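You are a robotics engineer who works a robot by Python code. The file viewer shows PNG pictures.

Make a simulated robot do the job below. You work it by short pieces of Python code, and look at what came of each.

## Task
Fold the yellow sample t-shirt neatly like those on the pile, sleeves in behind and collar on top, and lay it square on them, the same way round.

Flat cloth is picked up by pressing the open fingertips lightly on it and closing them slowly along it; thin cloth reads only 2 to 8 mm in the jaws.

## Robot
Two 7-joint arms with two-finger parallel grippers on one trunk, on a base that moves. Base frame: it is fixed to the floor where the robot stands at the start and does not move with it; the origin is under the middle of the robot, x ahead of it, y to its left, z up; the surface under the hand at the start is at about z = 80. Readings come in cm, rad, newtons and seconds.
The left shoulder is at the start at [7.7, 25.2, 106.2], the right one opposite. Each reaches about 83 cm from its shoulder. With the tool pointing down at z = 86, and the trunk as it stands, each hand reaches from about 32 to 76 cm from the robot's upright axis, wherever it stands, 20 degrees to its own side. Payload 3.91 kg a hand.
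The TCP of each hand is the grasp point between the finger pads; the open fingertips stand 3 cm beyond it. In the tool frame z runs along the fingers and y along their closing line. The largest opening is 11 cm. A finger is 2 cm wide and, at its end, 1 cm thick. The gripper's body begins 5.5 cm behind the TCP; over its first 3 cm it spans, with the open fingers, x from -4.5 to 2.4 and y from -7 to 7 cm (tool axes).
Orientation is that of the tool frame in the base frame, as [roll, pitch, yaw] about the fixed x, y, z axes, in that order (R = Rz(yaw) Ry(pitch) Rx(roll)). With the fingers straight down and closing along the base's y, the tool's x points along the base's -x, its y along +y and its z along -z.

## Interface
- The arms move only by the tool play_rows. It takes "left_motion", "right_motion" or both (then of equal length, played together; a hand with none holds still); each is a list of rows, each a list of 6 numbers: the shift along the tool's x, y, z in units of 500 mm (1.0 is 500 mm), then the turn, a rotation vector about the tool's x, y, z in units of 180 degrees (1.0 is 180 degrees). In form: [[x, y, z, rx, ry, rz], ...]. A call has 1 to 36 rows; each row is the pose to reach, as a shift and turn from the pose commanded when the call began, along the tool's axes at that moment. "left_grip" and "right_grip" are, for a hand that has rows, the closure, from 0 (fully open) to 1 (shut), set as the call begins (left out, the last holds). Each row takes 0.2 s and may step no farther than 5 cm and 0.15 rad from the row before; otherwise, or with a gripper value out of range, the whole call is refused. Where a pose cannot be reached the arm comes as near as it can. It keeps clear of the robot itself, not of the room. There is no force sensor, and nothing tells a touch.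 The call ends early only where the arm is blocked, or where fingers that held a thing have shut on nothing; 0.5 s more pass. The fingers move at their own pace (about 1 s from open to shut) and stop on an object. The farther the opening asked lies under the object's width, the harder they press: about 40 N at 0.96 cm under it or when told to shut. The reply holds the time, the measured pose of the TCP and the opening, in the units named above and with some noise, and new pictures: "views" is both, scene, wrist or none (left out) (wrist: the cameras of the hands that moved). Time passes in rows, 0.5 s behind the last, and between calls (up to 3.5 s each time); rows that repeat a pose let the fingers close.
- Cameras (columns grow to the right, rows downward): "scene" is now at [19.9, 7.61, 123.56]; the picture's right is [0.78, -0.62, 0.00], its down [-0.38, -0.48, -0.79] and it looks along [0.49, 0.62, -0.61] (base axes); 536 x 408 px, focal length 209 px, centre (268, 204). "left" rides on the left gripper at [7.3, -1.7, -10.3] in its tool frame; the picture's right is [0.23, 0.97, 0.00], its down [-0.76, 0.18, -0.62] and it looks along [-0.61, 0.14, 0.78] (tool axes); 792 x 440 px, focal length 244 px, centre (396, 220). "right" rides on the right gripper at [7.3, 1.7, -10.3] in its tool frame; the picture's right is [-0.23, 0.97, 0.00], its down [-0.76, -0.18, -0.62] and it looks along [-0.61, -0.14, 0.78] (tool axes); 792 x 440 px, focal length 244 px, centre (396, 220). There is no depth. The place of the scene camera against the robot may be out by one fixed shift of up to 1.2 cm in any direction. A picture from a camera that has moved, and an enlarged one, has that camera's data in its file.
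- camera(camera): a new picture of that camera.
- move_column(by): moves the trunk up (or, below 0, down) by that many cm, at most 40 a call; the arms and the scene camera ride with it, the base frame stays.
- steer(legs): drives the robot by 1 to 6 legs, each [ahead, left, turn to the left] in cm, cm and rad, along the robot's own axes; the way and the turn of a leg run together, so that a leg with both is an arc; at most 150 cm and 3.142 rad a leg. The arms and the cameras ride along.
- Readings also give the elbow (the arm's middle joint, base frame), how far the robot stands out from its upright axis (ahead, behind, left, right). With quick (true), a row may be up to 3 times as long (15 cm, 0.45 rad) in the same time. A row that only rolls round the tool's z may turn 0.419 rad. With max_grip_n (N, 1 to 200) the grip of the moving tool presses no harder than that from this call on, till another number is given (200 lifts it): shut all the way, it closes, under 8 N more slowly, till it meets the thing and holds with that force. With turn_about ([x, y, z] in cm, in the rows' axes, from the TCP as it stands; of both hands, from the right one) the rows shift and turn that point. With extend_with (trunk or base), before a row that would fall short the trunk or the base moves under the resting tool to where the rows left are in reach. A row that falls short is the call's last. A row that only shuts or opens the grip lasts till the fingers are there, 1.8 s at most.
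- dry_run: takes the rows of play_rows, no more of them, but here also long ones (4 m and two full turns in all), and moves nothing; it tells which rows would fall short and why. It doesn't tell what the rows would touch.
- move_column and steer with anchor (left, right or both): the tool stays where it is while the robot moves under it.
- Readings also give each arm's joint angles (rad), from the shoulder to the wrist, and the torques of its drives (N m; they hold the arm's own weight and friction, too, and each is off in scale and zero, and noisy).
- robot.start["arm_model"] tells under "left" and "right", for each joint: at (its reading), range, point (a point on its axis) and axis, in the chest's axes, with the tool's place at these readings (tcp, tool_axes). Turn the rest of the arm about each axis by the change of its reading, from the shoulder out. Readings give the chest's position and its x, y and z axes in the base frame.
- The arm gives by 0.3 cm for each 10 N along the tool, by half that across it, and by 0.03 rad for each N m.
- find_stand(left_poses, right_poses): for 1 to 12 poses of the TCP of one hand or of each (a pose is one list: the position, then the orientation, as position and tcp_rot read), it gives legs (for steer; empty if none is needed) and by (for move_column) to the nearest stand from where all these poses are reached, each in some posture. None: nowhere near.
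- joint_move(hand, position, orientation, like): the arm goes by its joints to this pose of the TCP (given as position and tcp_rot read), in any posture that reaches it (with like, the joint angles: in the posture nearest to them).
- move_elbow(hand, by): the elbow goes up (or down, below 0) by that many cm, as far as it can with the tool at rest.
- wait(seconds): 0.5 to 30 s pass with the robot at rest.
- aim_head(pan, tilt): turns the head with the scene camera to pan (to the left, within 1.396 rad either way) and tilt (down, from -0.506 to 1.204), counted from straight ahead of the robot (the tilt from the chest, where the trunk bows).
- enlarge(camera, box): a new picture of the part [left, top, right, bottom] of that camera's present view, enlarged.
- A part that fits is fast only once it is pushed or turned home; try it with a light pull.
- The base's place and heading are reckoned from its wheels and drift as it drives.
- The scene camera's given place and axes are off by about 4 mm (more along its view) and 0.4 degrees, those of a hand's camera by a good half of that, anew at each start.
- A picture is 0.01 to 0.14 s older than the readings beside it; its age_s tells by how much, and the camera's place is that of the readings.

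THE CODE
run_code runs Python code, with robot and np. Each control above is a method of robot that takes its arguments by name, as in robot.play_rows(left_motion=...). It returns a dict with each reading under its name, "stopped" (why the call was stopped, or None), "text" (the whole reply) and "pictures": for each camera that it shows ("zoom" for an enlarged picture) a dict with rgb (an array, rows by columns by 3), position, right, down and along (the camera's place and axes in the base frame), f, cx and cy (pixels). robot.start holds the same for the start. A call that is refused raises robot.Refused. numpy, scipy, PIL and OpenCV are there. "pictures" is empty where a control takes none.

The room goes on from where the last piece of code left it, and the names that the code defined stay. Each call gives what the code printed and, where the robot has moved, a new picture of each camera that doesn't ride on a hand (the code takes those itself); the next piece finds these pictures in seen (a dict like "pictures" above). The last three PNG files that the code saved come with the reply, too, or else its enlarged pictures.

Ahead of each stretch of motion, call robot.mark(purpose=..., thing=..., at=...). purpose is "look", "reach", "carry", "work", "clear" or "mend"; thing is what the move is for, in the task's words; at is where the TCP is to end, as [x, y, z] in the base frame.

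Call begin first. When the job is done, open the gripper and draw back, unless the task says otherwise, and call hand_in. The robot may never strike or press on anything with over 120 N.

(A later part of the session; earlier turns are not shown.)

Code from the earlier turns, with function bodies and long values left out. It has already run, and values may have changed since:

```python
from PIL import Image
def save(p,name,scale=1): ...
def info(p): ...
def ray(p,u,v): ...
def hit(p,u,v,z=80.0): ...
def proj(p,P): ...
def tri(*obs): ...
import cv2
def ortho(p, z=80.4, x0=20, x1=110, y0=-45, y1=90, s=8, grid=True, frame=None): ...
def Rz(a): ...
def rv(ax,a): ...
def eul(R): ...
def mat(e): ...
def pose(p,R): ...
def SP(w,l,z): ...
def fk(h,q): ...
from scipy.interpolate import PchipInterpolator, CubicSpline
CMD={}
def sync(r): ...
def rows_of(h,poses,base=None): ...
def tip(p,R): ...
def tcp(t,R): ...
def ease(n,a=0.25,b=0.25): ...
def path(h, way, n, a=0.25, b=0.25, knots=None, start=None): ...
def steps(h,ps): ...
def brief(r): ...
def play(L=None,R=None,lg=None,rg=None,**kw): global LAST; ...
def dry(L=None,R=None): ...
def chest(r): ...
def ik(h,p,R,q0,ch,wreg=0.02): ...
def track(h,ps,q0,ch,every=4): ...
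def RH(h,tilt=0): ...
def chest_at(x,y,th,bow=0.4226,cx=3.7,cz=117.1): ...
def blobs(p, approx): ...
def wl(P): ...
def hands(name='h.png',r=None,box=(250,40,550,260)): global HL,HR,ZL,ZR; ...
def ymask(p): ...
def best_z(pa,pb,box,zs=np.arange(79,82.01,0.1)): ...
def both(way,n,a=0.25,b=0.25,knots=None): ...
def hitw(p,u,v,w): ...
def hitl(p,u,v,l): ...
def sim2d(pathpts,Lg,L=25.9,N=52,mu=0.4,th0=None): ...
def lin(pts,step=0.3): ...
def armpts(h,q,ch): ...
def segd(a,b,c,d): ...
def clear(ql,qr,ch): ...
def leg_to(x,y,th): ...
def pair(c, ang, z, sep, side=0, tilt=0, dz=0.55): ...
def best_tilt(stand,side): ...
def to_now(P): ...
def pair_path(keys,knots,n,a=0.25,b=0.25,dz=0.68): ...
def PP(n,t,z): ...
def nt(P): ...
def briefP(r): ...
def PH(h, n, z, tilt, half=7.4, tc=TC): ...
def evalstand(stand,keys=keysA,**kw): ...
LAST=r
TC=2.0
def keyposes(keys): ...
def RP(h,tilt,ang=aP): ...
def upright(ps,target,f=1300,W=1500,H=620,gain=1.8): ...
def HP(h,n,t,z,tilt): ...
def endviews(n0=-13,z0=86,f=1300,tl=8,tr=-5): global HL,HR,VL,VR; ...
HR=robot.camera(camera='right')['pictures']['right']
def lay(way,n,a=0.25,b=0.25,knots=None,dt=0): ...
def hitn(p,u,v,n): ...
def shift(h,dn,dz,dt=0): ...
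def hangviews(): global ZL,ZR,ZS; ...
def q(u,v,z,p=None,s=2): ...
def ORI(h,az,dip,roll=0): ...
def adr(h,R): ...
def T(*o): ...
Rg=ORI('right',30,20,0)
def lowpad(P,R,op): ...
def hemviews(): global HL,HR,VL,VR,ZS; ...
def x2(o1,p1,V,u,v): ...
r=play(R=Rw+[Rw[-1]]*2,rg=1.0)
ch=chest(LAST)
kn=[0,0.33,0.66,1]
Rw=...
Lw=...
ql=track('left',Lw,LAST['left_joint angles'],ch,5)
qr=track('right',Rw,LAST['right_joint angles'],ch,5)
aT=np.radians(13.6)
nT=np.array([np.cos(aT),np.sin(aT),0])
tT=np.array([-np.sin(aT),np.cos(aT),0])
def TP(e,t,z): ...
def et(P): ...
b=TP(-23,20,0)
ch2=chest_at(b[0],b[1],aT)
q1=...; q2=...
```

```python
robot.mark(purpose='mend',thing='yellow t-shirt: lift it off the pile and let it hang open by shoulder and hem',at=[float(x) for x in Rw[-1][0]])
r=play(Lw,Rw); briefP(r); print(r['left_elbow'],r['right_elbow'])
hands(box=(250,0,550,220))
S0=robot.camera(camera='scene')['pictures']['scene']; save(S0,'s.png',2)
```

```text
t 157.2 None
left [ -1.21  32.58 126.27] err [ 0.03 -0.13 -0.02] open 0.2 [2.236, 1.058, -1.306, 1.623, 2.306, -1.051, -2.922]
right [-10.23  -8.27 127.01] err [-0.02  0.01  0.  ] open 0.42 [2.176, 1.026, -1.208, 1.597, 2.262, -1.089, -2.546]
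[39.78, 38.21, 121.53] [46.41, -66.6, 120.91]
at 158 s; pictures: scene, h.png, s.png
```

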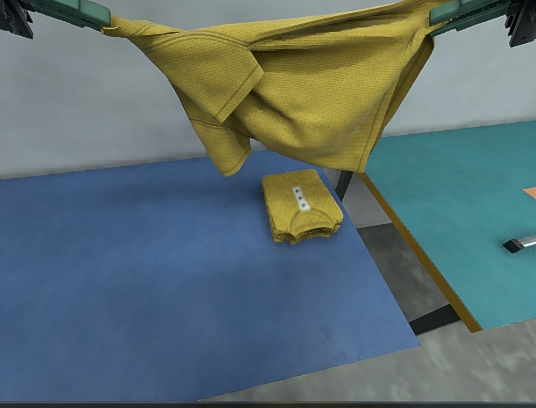

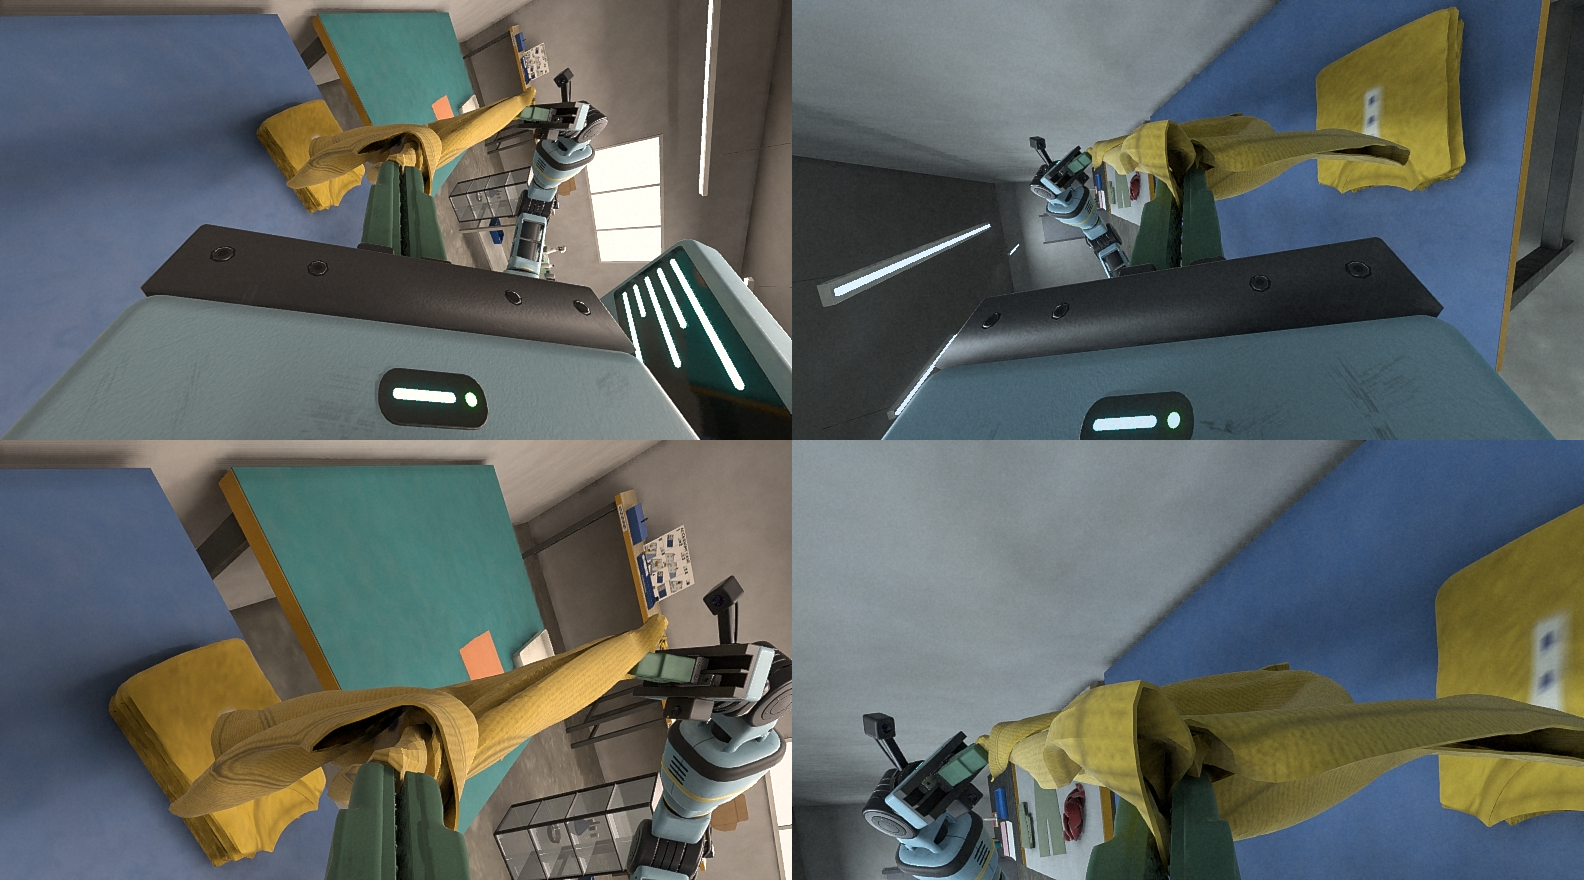

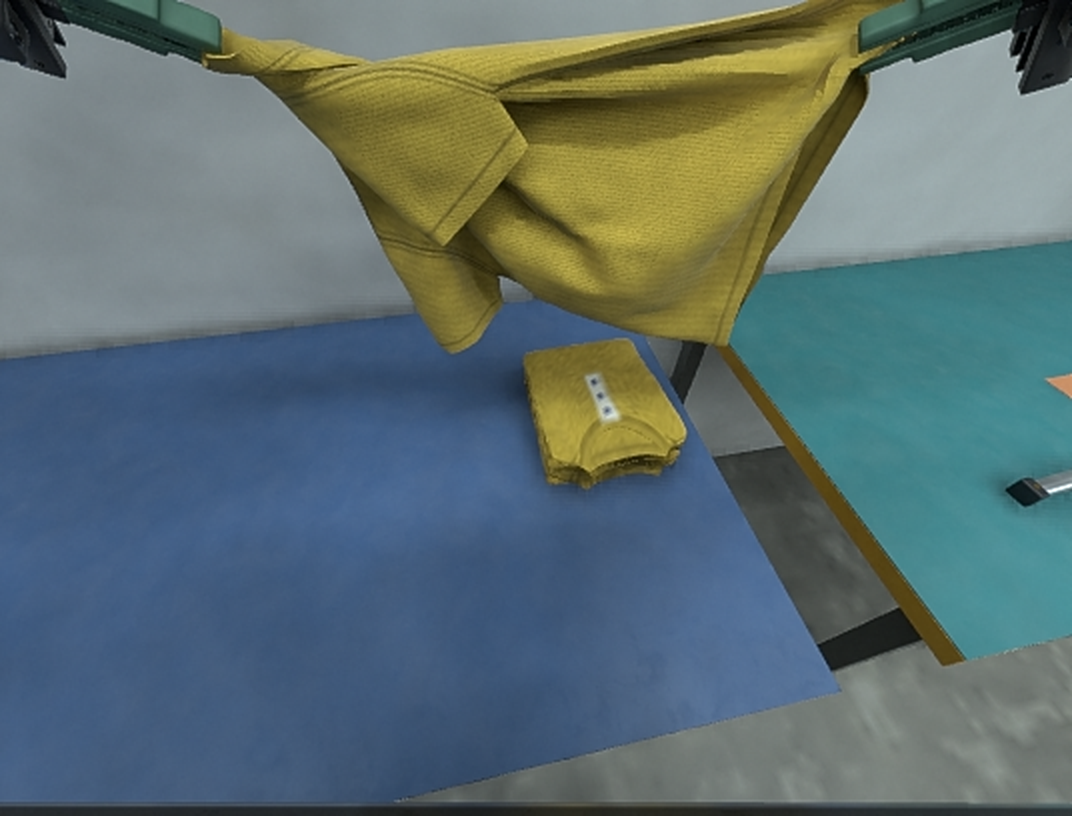

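```python
Z1=robot.enlarge(camera='scene',box=[90,0,290,150])['pictures']['zoom']; Z2=robot.enlarge(camera='scene',box=[260,0,460,150])['pictures']['zoom']
Image.fromarray(np.hstack([Z1['rgb'],Z2['rgb']])).resize((1900,723),Image.BICUBIC).save('s.png')
a=[robot.enlarge(camera='left',box=b)['pictures']['zoom'] for b in ([280,90,460,210],[400,70,560,190])]
b=[robot.enlarge(camera='right',box=b)['pictures']['zoom'] for b in ([280,90,460,210],[430,90,630,210])]
mid=(tip(*CMD['left'])+tip(*CMD['right']))/2
VL=upright([HL]+a,tip(*CMD['left'])*0.7+0.3*mid-np.array([0,0,6]),f=800,W=1200,H=1000); VR=upright([HR]+b,tip(*CMD['right'])*0.7+0.3*mid-np.array([0,0,6]),f=800,W=1200,H=1000)
save(VL,'vl.png'); save(VR,'vr.png'); print(nt(HL['position']),nt(HR['position']),nt(Z1['position']))
```

```text
[  3.33  43.93 135.6 ] [-10.97 -21.68 133.95] [-41.61  20.29 132.55]
at 158 s; pictures: s.png, vl.png, vr.png
```

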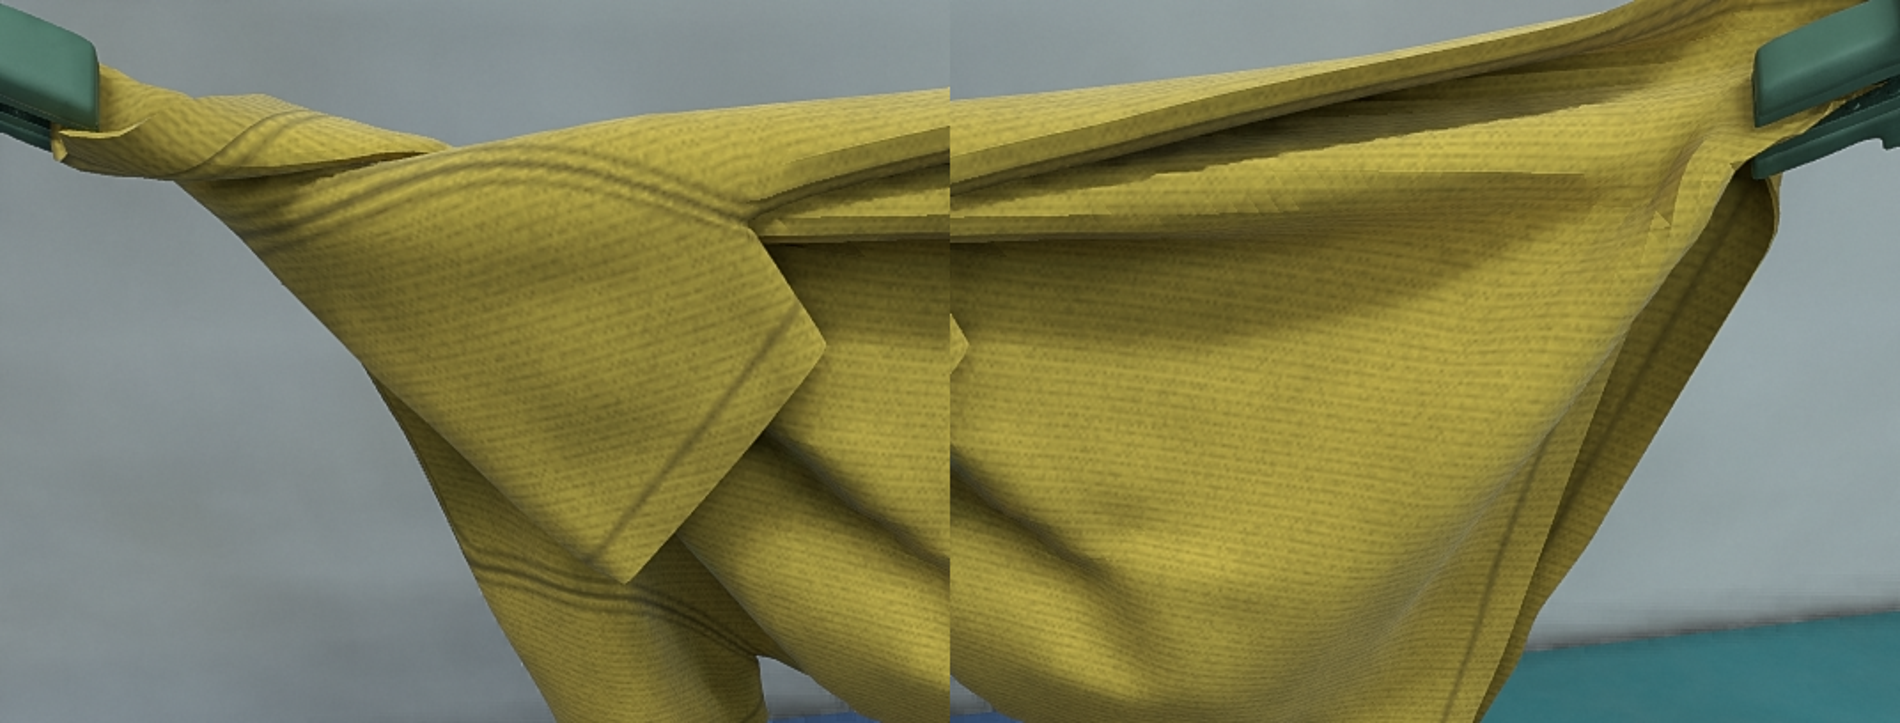

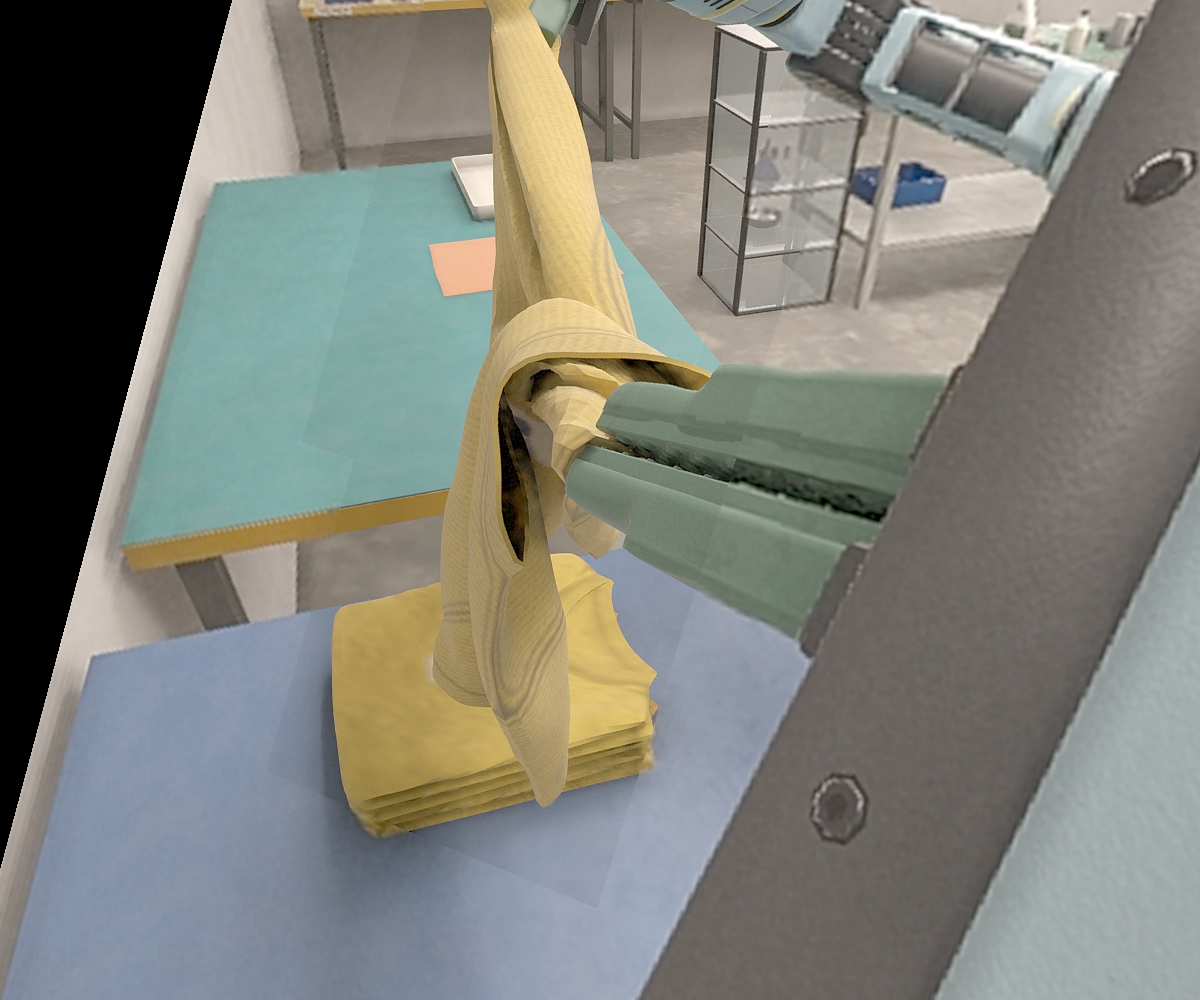

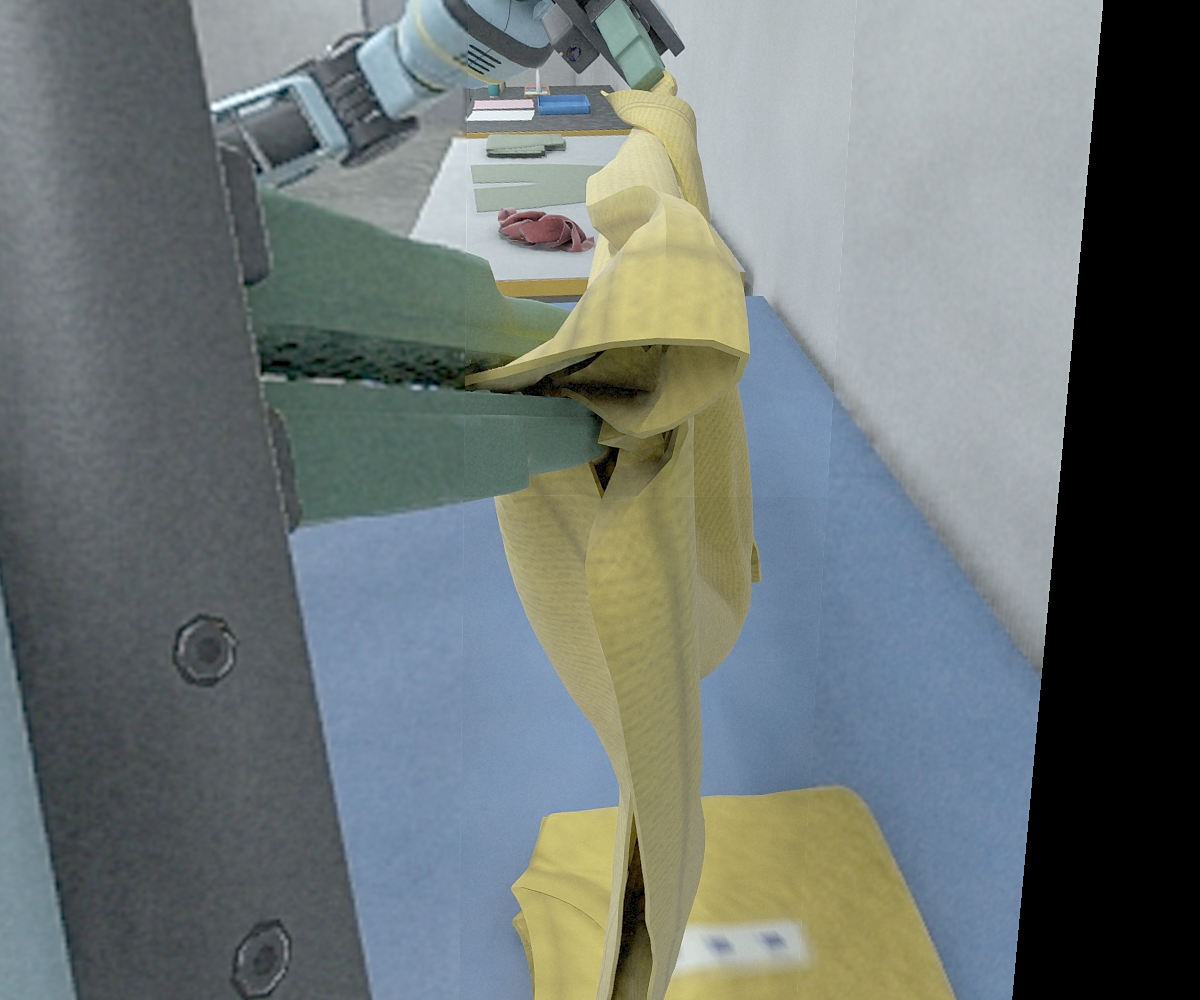

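```python
p0,R0=CMD['left']
angs=-np.radians(260)*np.clip(ease(16,0.2,0.2),0,1)
rows=[[0,0,0,0,0,float(a/np.pi)] for a in angs]
print(np.abs(np.diff(np.r_[0,angs])).max())
d=robot.dry_run(left_motion=rows); print(d['text'])
if 'every row is in reach' in d['text']:
    robot.mark(purpose='mend',thing='yellow t-shirt: unwind the twist at the shoulder',at=[float(x) for x in p0])
    r=robot.play_rows(left_motion=rows); LAST=r; CMD['left']=(p0,R0@Rz(angs[-1])); briefP(r); print(r['stopped'],adr('left',mat(r['left_tcp_rot'])))
    def hang2():
        global Z1,Z2,HL,HR,VL,VR,S0
        S0=robot.camera(camera='scene')['pictures']['scene']
        Z1=robot.enlarge(camera='scene',box=[80,0,290,200])['pictures']['zoom']; Z2=robot.enlarge(camera='scene',box=[260,0,470,200])['pictures']['zoom']
        im=Image.fromarray(np.hstack([Z1['rgb'],Z2['rgb']])); im.resize((1700,int(1700*im.size[1]/im.size[0])),Image.BICUBIC).save('s.png')
        HL=robot.camera(camera='left')['pictures']['left']; HR=robot.camera(camera='right')['pictures']['right']
        a=[robot.enlarge(camera='left',box=b)['pictures']['zoom'] for b in ([280,60,520,210],)]
        b=[robot.enlarge(camera='right',box=b)['pictures']['zoom'] for b in ([280,60,520,210],)]
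        mid=(tip(*CMD['left'])+tip(*CMD['right']))/2
        VL=upright([HL]+a,tip(*CMD['left'])*0.7+0.3*mid-np.array([0,0,6]),f=650,W=900,H=900); VR=upright([HR]+b,tip(*CMD['right'])*0.7+0.3*mid-np.array([0,0,6]),f=650,W=900,H=900)
        Image.fromarray(np.hstack([VL['rgb'],VR['rgb']])).save('v.png')
    hang2()
```

```text
0.3318487992568704
every row is in reach
t 161.7 None
left [ -1.21  32.71 126.39] err [-0.02  0.    0.09] open 0.2 [2.496, 1.073, -1.672, 1.627, 2.494, -0.949, 1.487]
right [-10.26  -8.28 126.97] err [-0.05 -0.01 -0.03] open 0.42 [2.171, 1.028, -1.21, 1.599, 2.262, -1.086, -2.548]
None [-63.7  25.  145.2]
at 162 s; pictures: scene, s.png, v.png
```

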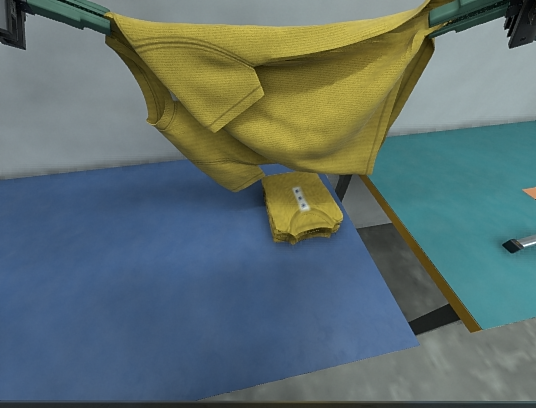

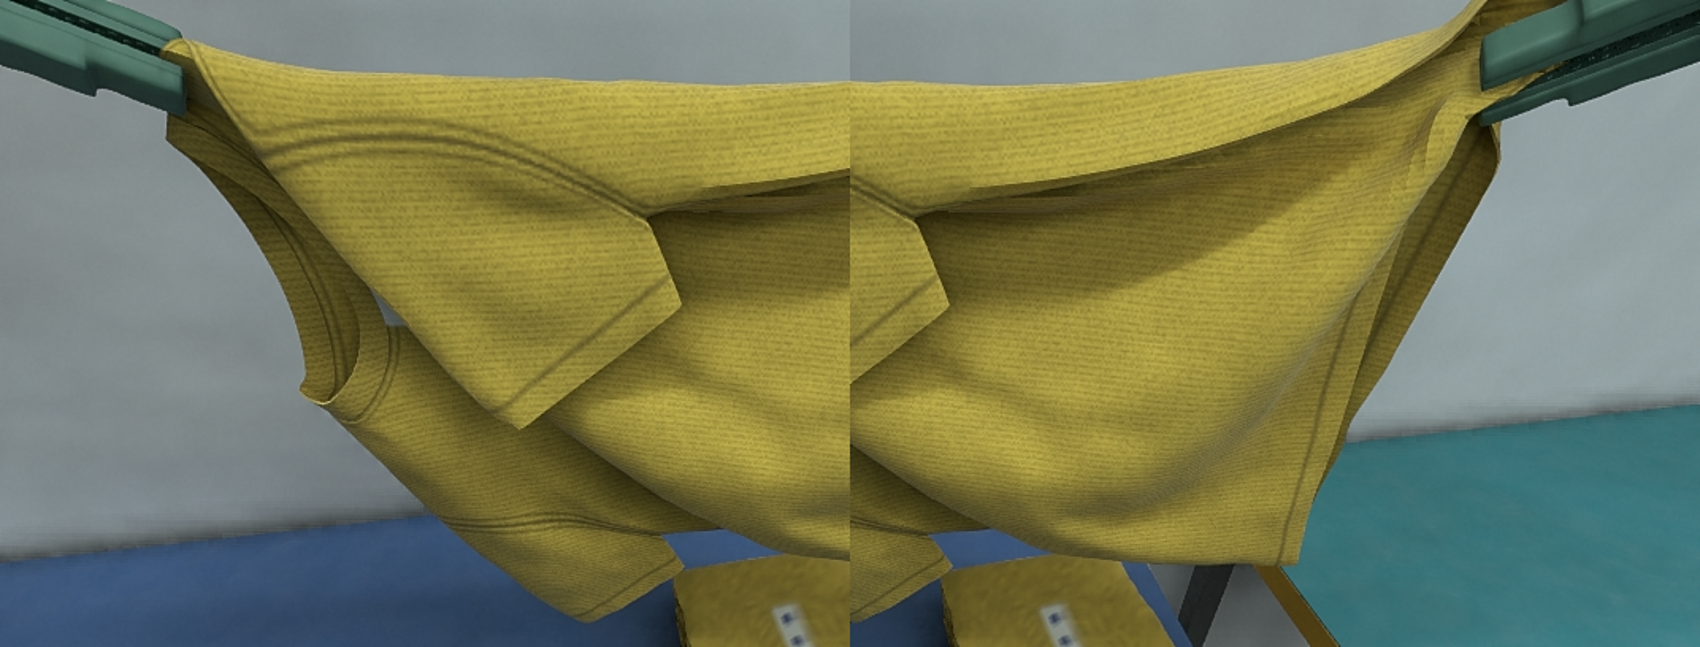

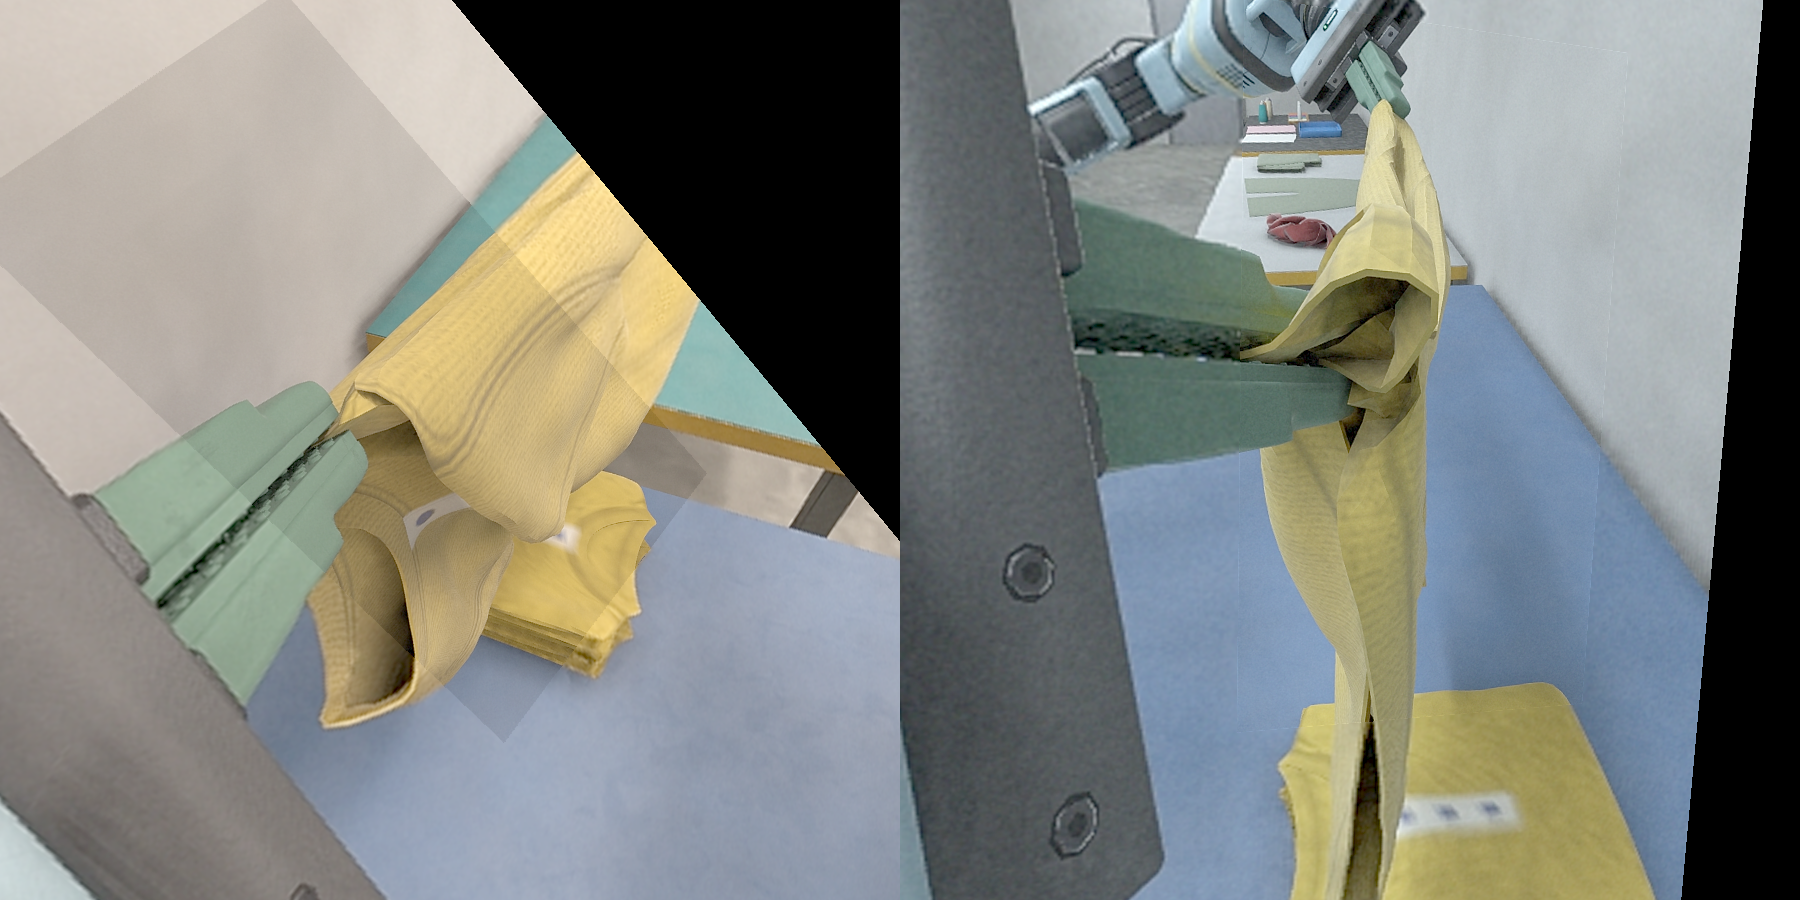

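```python
b=TP(-27,16,0); leg=leg_to(b[0],b[1],aT); print(leg)
robot.mark(purpose='mend',thing='yellow t-shirt: carry it to the free table to lay it out flat',at=[float(x) for x in TP(29,16,126)])
r=robot.steer(legs=[leg]); LAST=r
print(r['stopped'],r['robot x, y, heading'],et(np.r_[r['robot x, y, heading'][:2],0]))
sync(r)
for h in ('left','right'): print(h,et(tip(*CMD[h])),adr(h,CMD[h][1]),r[h+'_opening'],r[h+'_joint angles'])
print({k:v for k,v in r.items() if 'stand' in k or 'out' in k})
```

```text
[-10.500744353019108, 34.78935595308407, 0.18636477827122883]
None [3.66, 16.84, 0.25] [-27.18  15.51   0.  ]
left [ 27.94  37.33 126.32] [-52.8  25.3 145. ] 0.22 [2.496, 1.07, -1.672, 1.623, 2.496, -0.956, 1.487]
right [ 28.82  -4.64 126.98] [81.4 24.9 24.8] 0.42 [2.173, 1.028, -1.21, 1.599, 2.262, -1.086, -2.548]
{'stands out': [60.0, 28.0, 60.0, 60.0]}
at 166 s; pictures: scene
```

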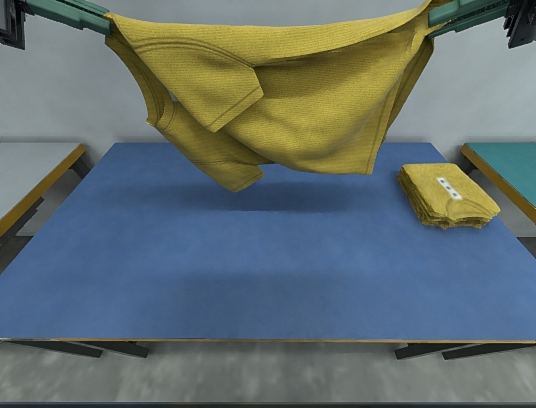

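```python
aT0=13.6
def two(way,n,a=0.25,b=0.25,knots=None):
    # way: (e,z,half sep,beta,dipL,rollL,dipR,rollR)
    L=path('left',[(TP(e-0.45,TC+s,z),ORI('left',aT0-90+be,dl,rl)) for e,z,s,be,dl,rl,dr,rr in way],n,a,b,knots)
    R=path('right',[(TP(e+0.45,TC-s,z+0.66),ORI('right',aT0+90-be,dr,rr)) for e,z,s,be,dl,rl,dr,rr in way],n,a,b,knots)
    return L,R
TC=16.3
ch=chest(LAST)
L1,R1=two([(4.5,120.5,22.1,15,25,135,25,25)],16)
ql=track('left',L1,LAST['left_joint angles'],ch,8); qr=track('right',R1,LAST['right_joint angles'],ch,8); dry(L1,R1)
keep=dict(CMD); CMD['left']=L1[-1]; CMD['right']=R1[-1]
W2=[(7.5,119.2,22.1,16,26,134,26,25),(12.5,115,22.1,18,28,130,28,24),(22.5,105.3,22.1,22,32,120,32,21),(32.5,95.3,22.1,26,37,110,37,18),(41,86.8,22.1,29,41,103,41,16),(45,82.8,22.1,30,43,100,43,15)]
L2,R2=two(W2,28,0.12,0.2)
ql=track('left',L2,ql,ch,9); qr=track('right',R2,qr,ch,9); print(steps('left',L2),steps('right',R2))
CMD.update(keep)
dry(L1[1::4]+L2[::2]+[L2[-1]],R1[1::4]+R2[::2]+[R2[-1]])
```

```text
0 [ 2.5   1.08 -1.67  1.64  2.49 -0.95  1.49] 0.0 0.0 [ 12.  74. 125.]
8 [ 2.57  1.42 -1.67  2.09  2.49 -0.95  1.67] 0.0 0.0 [  1.  76. 121.]
15 [ 2.62  1.69 -1.62  2.36  2.54 -1.03  1.76] 0.0 0.0 [ -6.  75. 116.]
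0 [ 2.17  1.04 -1.21  1.61  2.26 -1.08 -2.54] 0.0 0.0 [ 40. -28. 121.]
8 [ 2.12  1.38 -1.16  2.09  2.39 -0.99 -2.51] 0.0 0.0 [ 32. -35. 119.]
15 [ 2.13  1.67 -1.15  2.37  2.56 -0.97 -2.59] 0.0 0.0 [ 23. -39. 117.]
every row is in reach
0 [ 2.61  1.68 -1.63  2.36  2.54 -1.02  1.76] 0.0 0.0 [ -6.  75. 116.]
9 [ 2.35  1.38 -1.87  2.08  2.35 -0.74  1.73] 0.0 0.0 [  4.  76. 119.]
18 [ 2.05  0.96 -1.93  1.54  2.46 -0.6   1.71] 0.0 0.0 [ 17.  73. 117.]
27 [ 1.77  0.49 -1.83  0.68  2.62 -0.81  1.58] 0.0 0.0 [ 28.  63. 109.]
0 [ 2.13  1.66 -1.15  2.36  2.55 -0.97 -2.59] 0.0 0.0 [ 23. -39. 118.]
9 [ 1.92  1.37 -1.37  2.08  2.21 -0.8  -2.65] 0.0 0.0 [ 32. -35. 116.]
18 [ 1.76  0.98 -1.49  1.54  2.1  -0.73 -2.74] 0.0 0.0 [ 41. -26. 112.]
27 [ 1.54  0.48 -1.1   0.69  1.87 -0.98 -3.  ] 0.01 0.0 [ 46. -12. 104.]
(np.float64(2.24), 0.039) (np.float64(2.24), 0.023)
every row is in reach
at 167 s; pictures: scene
```

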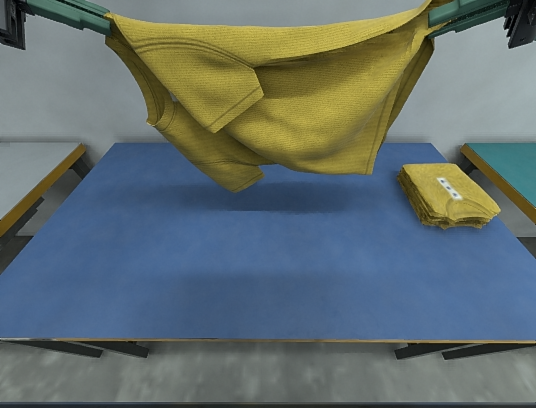

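```python
robot.mark(purpose='mend',thing='yellow t-shirt: lay it out flat, face up',at=[float(x) for x in R2[-1][0]])
r=play(L1,R1)
def briefT(r):
    print('t',r['time_s'],r['stopped'])
    for h in ('left','right'):
        p=np.array(r[h+'_position']);R=mat(r[h+'_tcp_rot']); print(h,et(tip(p,R)),adr(h,R),'err',np.round(p-CMD[h][0],2),'open',r[h+'_opening'],r[h+'_joint angles'])
briefT(r)
HL=robot.camera(camera='left')['pictures']['left']; HR=robot.camera(camera='right')['pictures']['right']
VL=upright([HL],TP(4.5,22,104),f=600,W=900,H=1000); VR=upright([HR],TP(4.5,12,104),f=600,W=900,H=1000)
Image.fromarray(np.hstack([VL['rgb'],VR['rgb']])).save('v.png')
S0=robot.camera(camera='scene')['pictures']['scene']; save(S0,'s.png',2)
```

```text
t 170.7 None
left [  4.07  38.45 120.51] [-61.3  25.1 134.9] err [0.01 0.05 0.01] open 0.22 [2.623, 1.688, -1.628, 2.365, 2.539, -1.03, 1.772]
right [  4.91  -5.58 121.13] [88.6 25.1 25. ] err [-0.09  0.2  -0.03] open 0.42 [2.112, 1.67, -1.124, 2.372, 2.564, -0.969, -2.594]
at 172 s; pictures: scene, v.png, s.png
```

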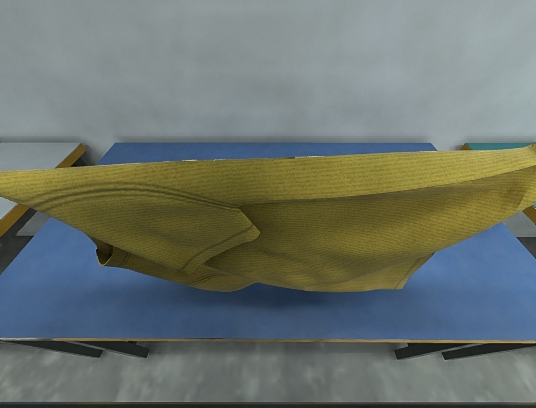

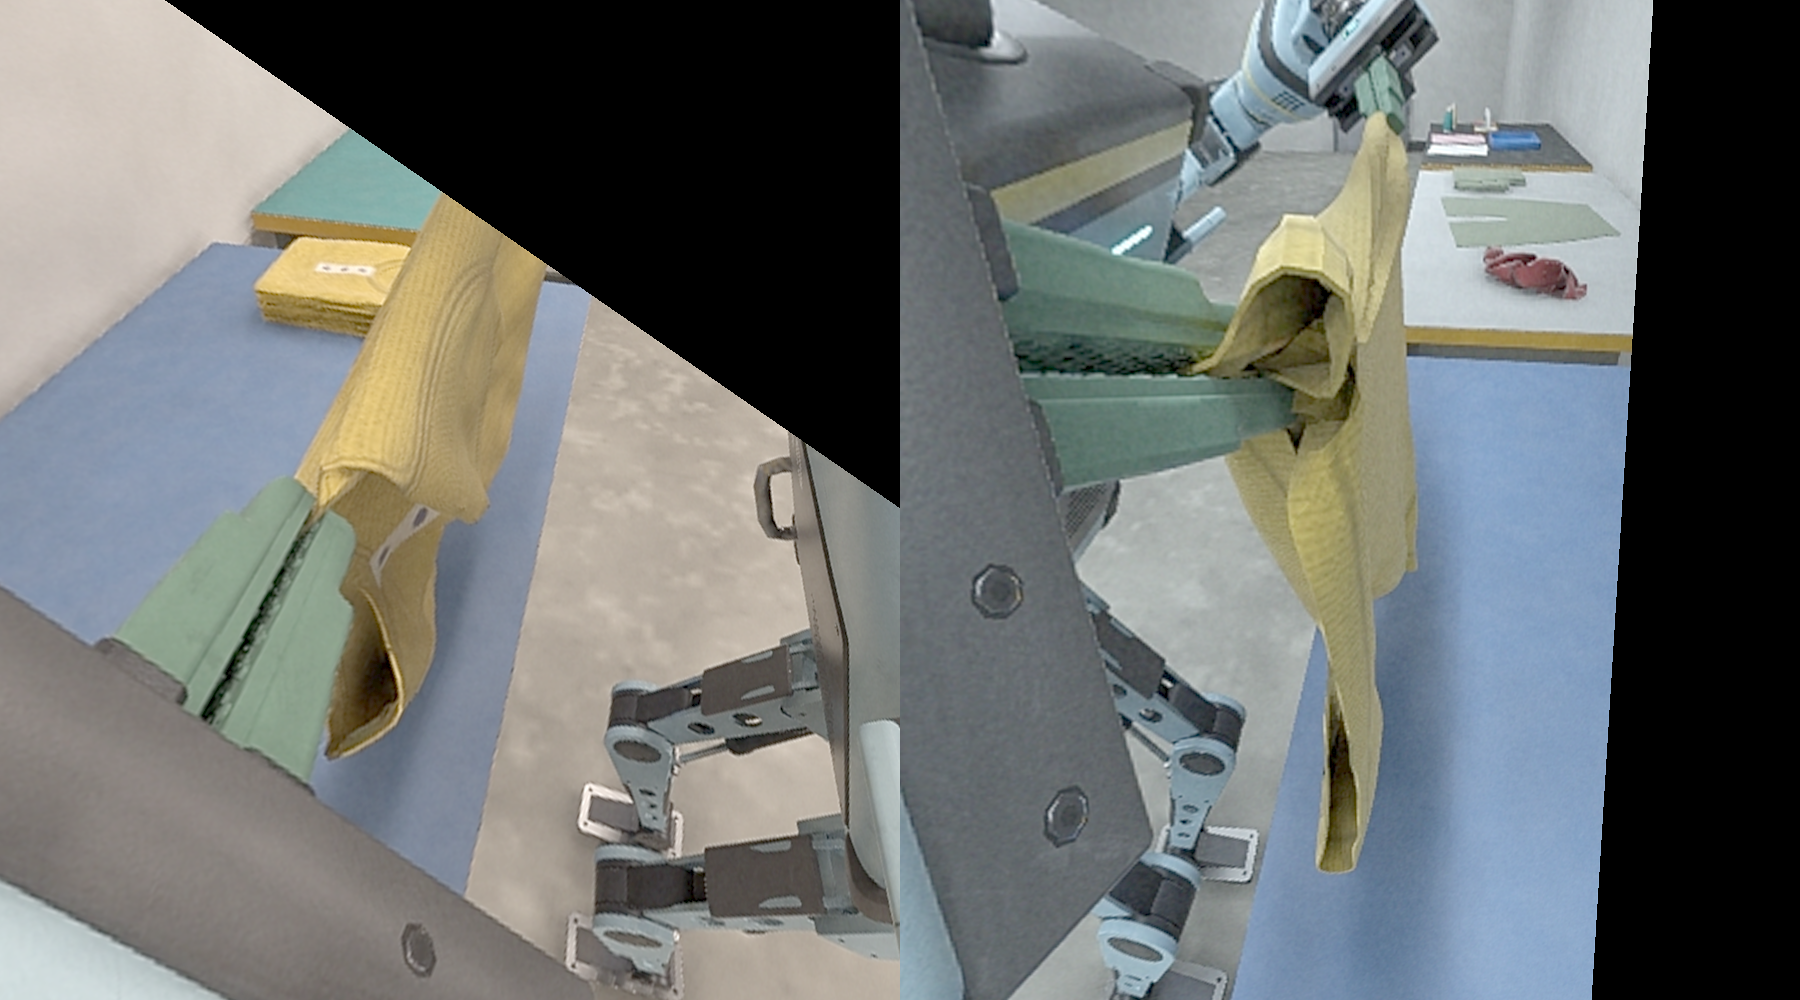

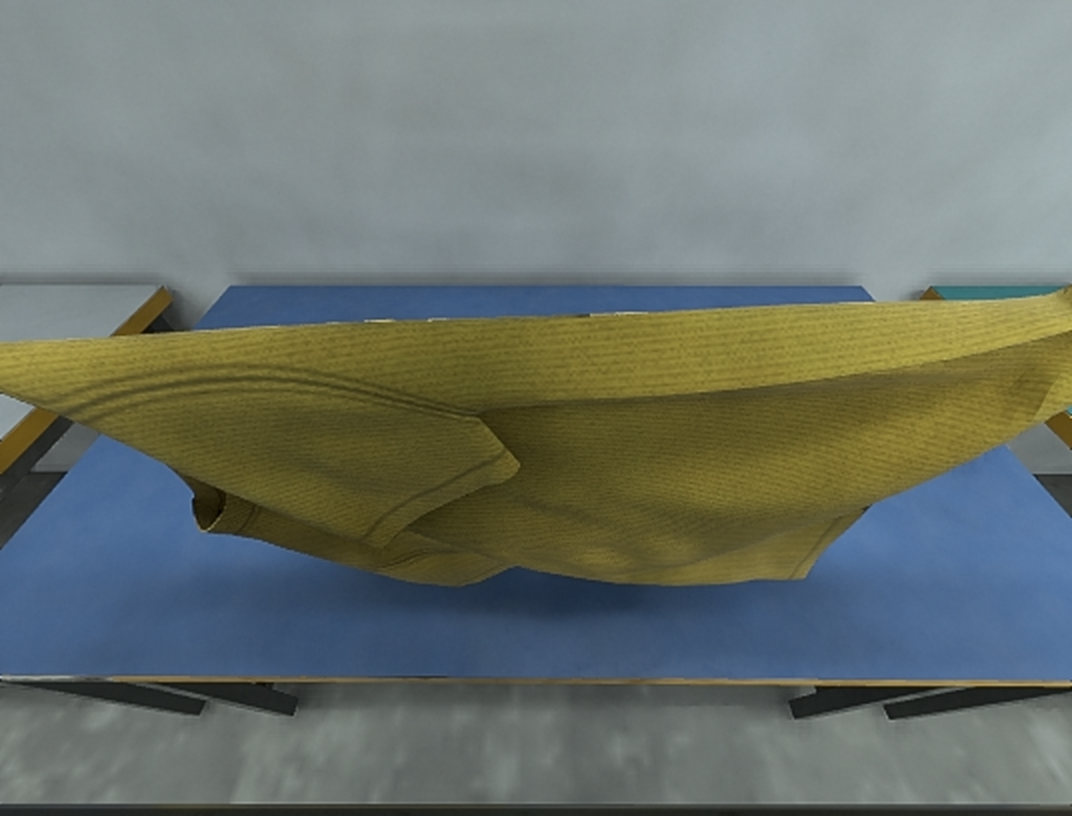

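```python
W2=[(7.5,119.2,22.0,16,26,134,26,25),(12.5,115,22.0,18,28,130,28,24),(22.5,105.3,22.0,22,32,120,32,21),(32.5,95.3,22.0,26,37,110,37,17),(41,86.8,22.0,29,41,103,41,13),(45,82.8,22.0,30,43,100,43,10)]
L2,R2=two(W2,26,0.12,0.2)
r=play(L2,R2); briefT(r)
def table(name='o.png',e0=-3,e1=60,t0=-20,t1=52,s=14,z=80.4,ps=None,grid=True):
    # top view in the table frame: up = away, left = +t
    global TV
    if ps is None:
        p=robot.camera(camera='scene')['pictures']['scene']; c=np.array([proj(p,TP(e,t,z)) for e in (e0,e1) for t in (t0,t1)])
        u0,v0=np.maximum(c.min(0),0); u1,v1=np.minimum(c.max(0),[536,408]); um=(u0+u1)/2; vm=(v0+v1)/2
        ps=[p]+[robot.enlarge(camera='scene',box=[int(x) for x in b])['pictures']['zoom'] for b in ([u0,v0,um+4,vm+4],[um-4,v0,u1,vm+4],[u0,vm-4,um+4,v1],[um-4,vm-4,u1,v1])]
    W=int((t1-t0)*s);H=int((e1-e0)*s); tt,ee=np.meshgrid(t1-(np.arange(W)+.5)/s,e1-(np.arange(H)+.5)/s)
    P=(34.7+ee)[...,None]*nT+tt[...,None]*tT+np.array([0,0,z]); im=np.zeros((H,W,3),np.uint8)
    for p in ps:
        D=P-np.array(p['position']); zz=np.maximum(D@np.array(p['along']),1e-3); u=p['cx']+p['f']*(D@np.array(p['right']))/zz-.5; v=p['cy']+p['f']*(D@np.array(p['down']))/zz-.5
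        m=(u>0)&(v>0)&(u<p['rgb'].shape[1]-1)&(v<p['rgb'].shape[0]-1); w=cv2.remap(np.ascontiguousarray(p['rgb']),u.astype(np.float32),v.astype(np.float32),cv2.INTER_CUBIC); im[m]=w[m]
    TV=dict(rgb=im.copy(),e1=e1,t1=t1,s=s,ps=ps,z=z)
    if grid:
        o=im.copy()
        for e in range(int(np.ceil(e0/5))*5,int(e1)+1,5): y=int((e1-e)*s); cv2.line(o,(0,y),(W,y),(255,255,255),1); cv2.putText(im,str(e),(2,y-3),0,0.5,(255,255,255),1)
        for t in range(int(np.ceil(t0/5))*5,int(t1)+1,5): x=int((t1-t)*s); cv2.line(o,(x,0),(x,H),(255,255,255),1); cv2.putText(im,str(t),(x+2,14),0,0.5,(255,255,255),1)
        im=cv2.addWeighted(im,0.78,o,0.22,0)
    Image.fromarray(im).save(name)
table()
```

```text
t 177.6 None
left [44.45 38.21 82.71] [-47.   42.8  99.4] err [-0.06 -0.09 -0.1 ] open 0.2 [1.709, 0.492, -1.658, 0.672, 2.445, -0.846, 1.635]
right [45.42 -5.5  83.41] [73.8 42.8 10.2] err [-0.07  0.18 -0.06] open 0.42 [1.642, 0.501, -1.421, 0.689, 2.189, -0.883, -2.986]
at 178 s; pictures: scene, o.png
```

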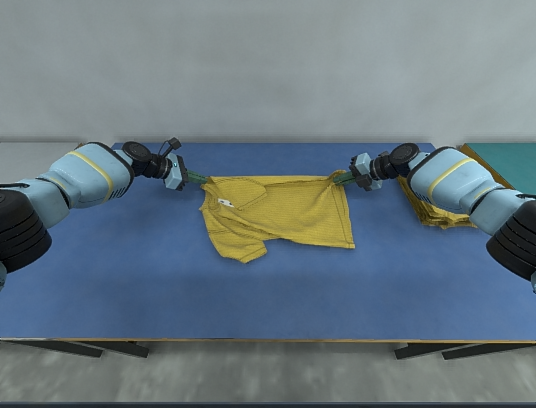

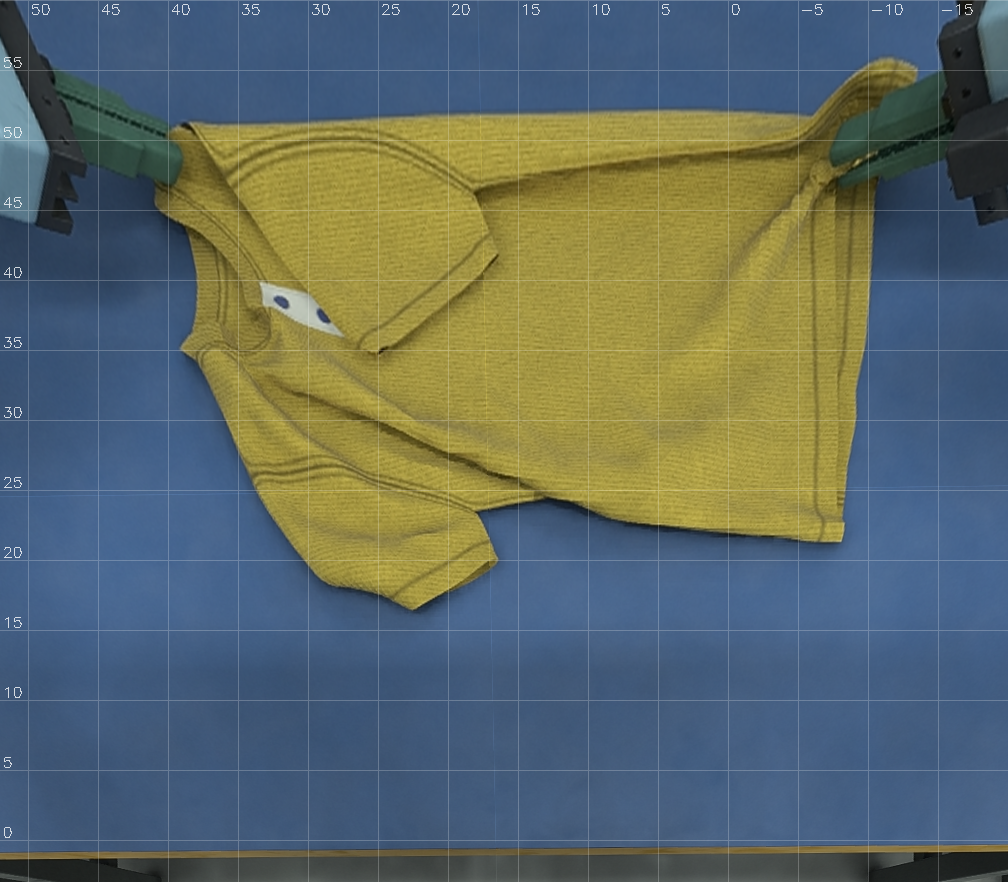

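```python
def opath(h,keys,knots,n,a=0.25,b=0.25,first=None):
    # keys: (e,t,z,az,dip,roll) of the fingertip in the table frame; starts from the commanded pose
    k0=first if first is not None else np.r_[et(tip(*CMD[h])),adr(h,CMD[h][1])]
    f=PchipInterpolator(knots,np.array([k0]+list(keys),float)); out=[]
    for s in np.clip(ease(n,a,b),0,1):
        e,t,z,az,dip,roll=f(s); out.append(tcp(TP(e,t,z),ORI(h,az,dip,roll)))
    return out
ch=chest(LAST)
def back(h,d,up=0):
    p,R=CMD[h]; return tuple(et(tip(p,R)-d*R[:,2]+np.array([0,0,up])))+tuple(adr(h,R))
kn=[0,0.3,0.62,1]
Lw=[CMD['left']]*2+opath('left',[back('left',5.5),(37,42,92,-60,65,95),(30,37,93,-76.4,90,90)],kn,19)
Rw=[CMD['right']]*2+opath('right',[back('right',6,-0.8),(38,-11,92,85,65,-35),(29,-7,93.6,103.6,90,-90)],kn,19)
ql=track('left',Lw,LAST['left_joint angles'],ch,7); qr=track('right',Rw,LAST['right_joint angles'],ch,7); print(steps('left',Lw),steps('right',Rw))
dry(Lw,Rw)
```

```text
0 [ 1.71  0.5  -1.66  0.68  2.44 -0.84  1.64] 0.0 0.0 [ 28.  63. 108.]
7 [ 1.78  0.65 -1.69  0.88  2.41 -0.83  1.71] 0.0 0.0 [ 25.  67. 110.]
14 [ 2.17  0.65 -2.    1.2   2.09 -1.14  2.1 ] 0.0 0.0 [ 25.  67. 120.]
20 [ 2.31  0.52 -2.13  1.44  1.91 -1.23  2.35] 0.0 0.0 [ 28.  64. 124.]
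0 [ 1.65  0.5  -1.42  0.69  2.19 -0.88 -2.98] 0.0 0.0 [ 47. -12. 106.]
7 [ 1.68  0.67 -1.44  0.89  2.17 -0.89 -2.9 ] 0.0 0.0 [ 46. -17. 108.]
14 [ 2.07  0.72 -1.81  1.21  1.94 -1.22 -1.6 ] 0.0 0.0 [ 46. -18. 118.]
20 [ 2.24  0.65 -1.98  1.53  1.79 -1.33 -0.75] 0.0 0.0 [ 46. -17. 122.]
(np.float64(1.83), 0.112) (np.float64(1.79), 0.196)
every row is in reach
at 178 s; pictures: scene
```

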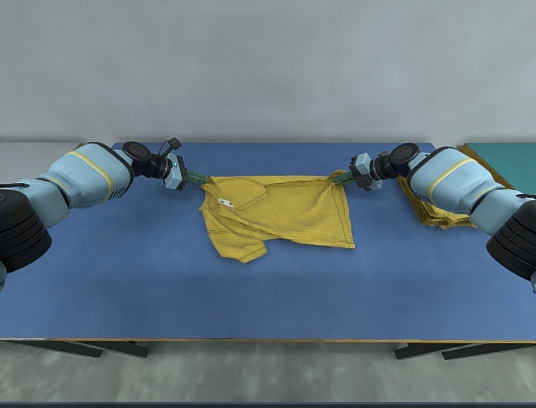

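```python
kn=[0,0.25,0.62,1]
Lw=[CMD['left']]*2+opath('left',[back('left',5.5),(37,42,92,-60,65,95),(30,38,94,-76.4,90,90)],kn,24,0.15,0.15)
Rw=[CMD['right']]*2+opath('right',[back('right',6,-0.8),(38,-11,92,87,66,-38),(29,-7,94.6,103.6,90,-90)],kn,24,0.15,0.15)
print(steps('left',Lw),steps('right',Rw))
robot.mark(purpose='mend',thing='yellow t-shirt: let go and reach for the near fold line',at=[float(x) for x in Rw[-1][0]])
r=play(Lw,Rw,lg=0.72,rg=0.72); briefT(r)
table(z=82.0,e0=8,e1=58,t0=-16,t1=46,s=18)
HL=robot.camera(camera='left')['pictures']['left']; HR=robot.camera(camera='right')['pictures']['right']
Image.fromarray(np.vstack([HL['rgb'],HR['rgb']])).resize((1188,1320),Image.BICUBIC).save('h.png')
```

```text
(np.float64(1.23), 0.07) (np.float64(1.49), 0.129)
t 184.1 None
left [29.99 38.06 93.98] [-166.4   90.    -0. ] err [-0.02  0.06 -0.02] open 3.11 [2.302, 0.555, -2.08, 1.447, 1.887, -1.278, 2.337]
right [29.01 -6.89 94.64] [-166.6   89.9 -180. ] err [-0.01  0.12  0.04] open 3.14 [2.269, 0.642, -1.984, 1.525, 1.81, -1.344, -0.749]
at 184 s; pictures: scene, o.png, h.png
```

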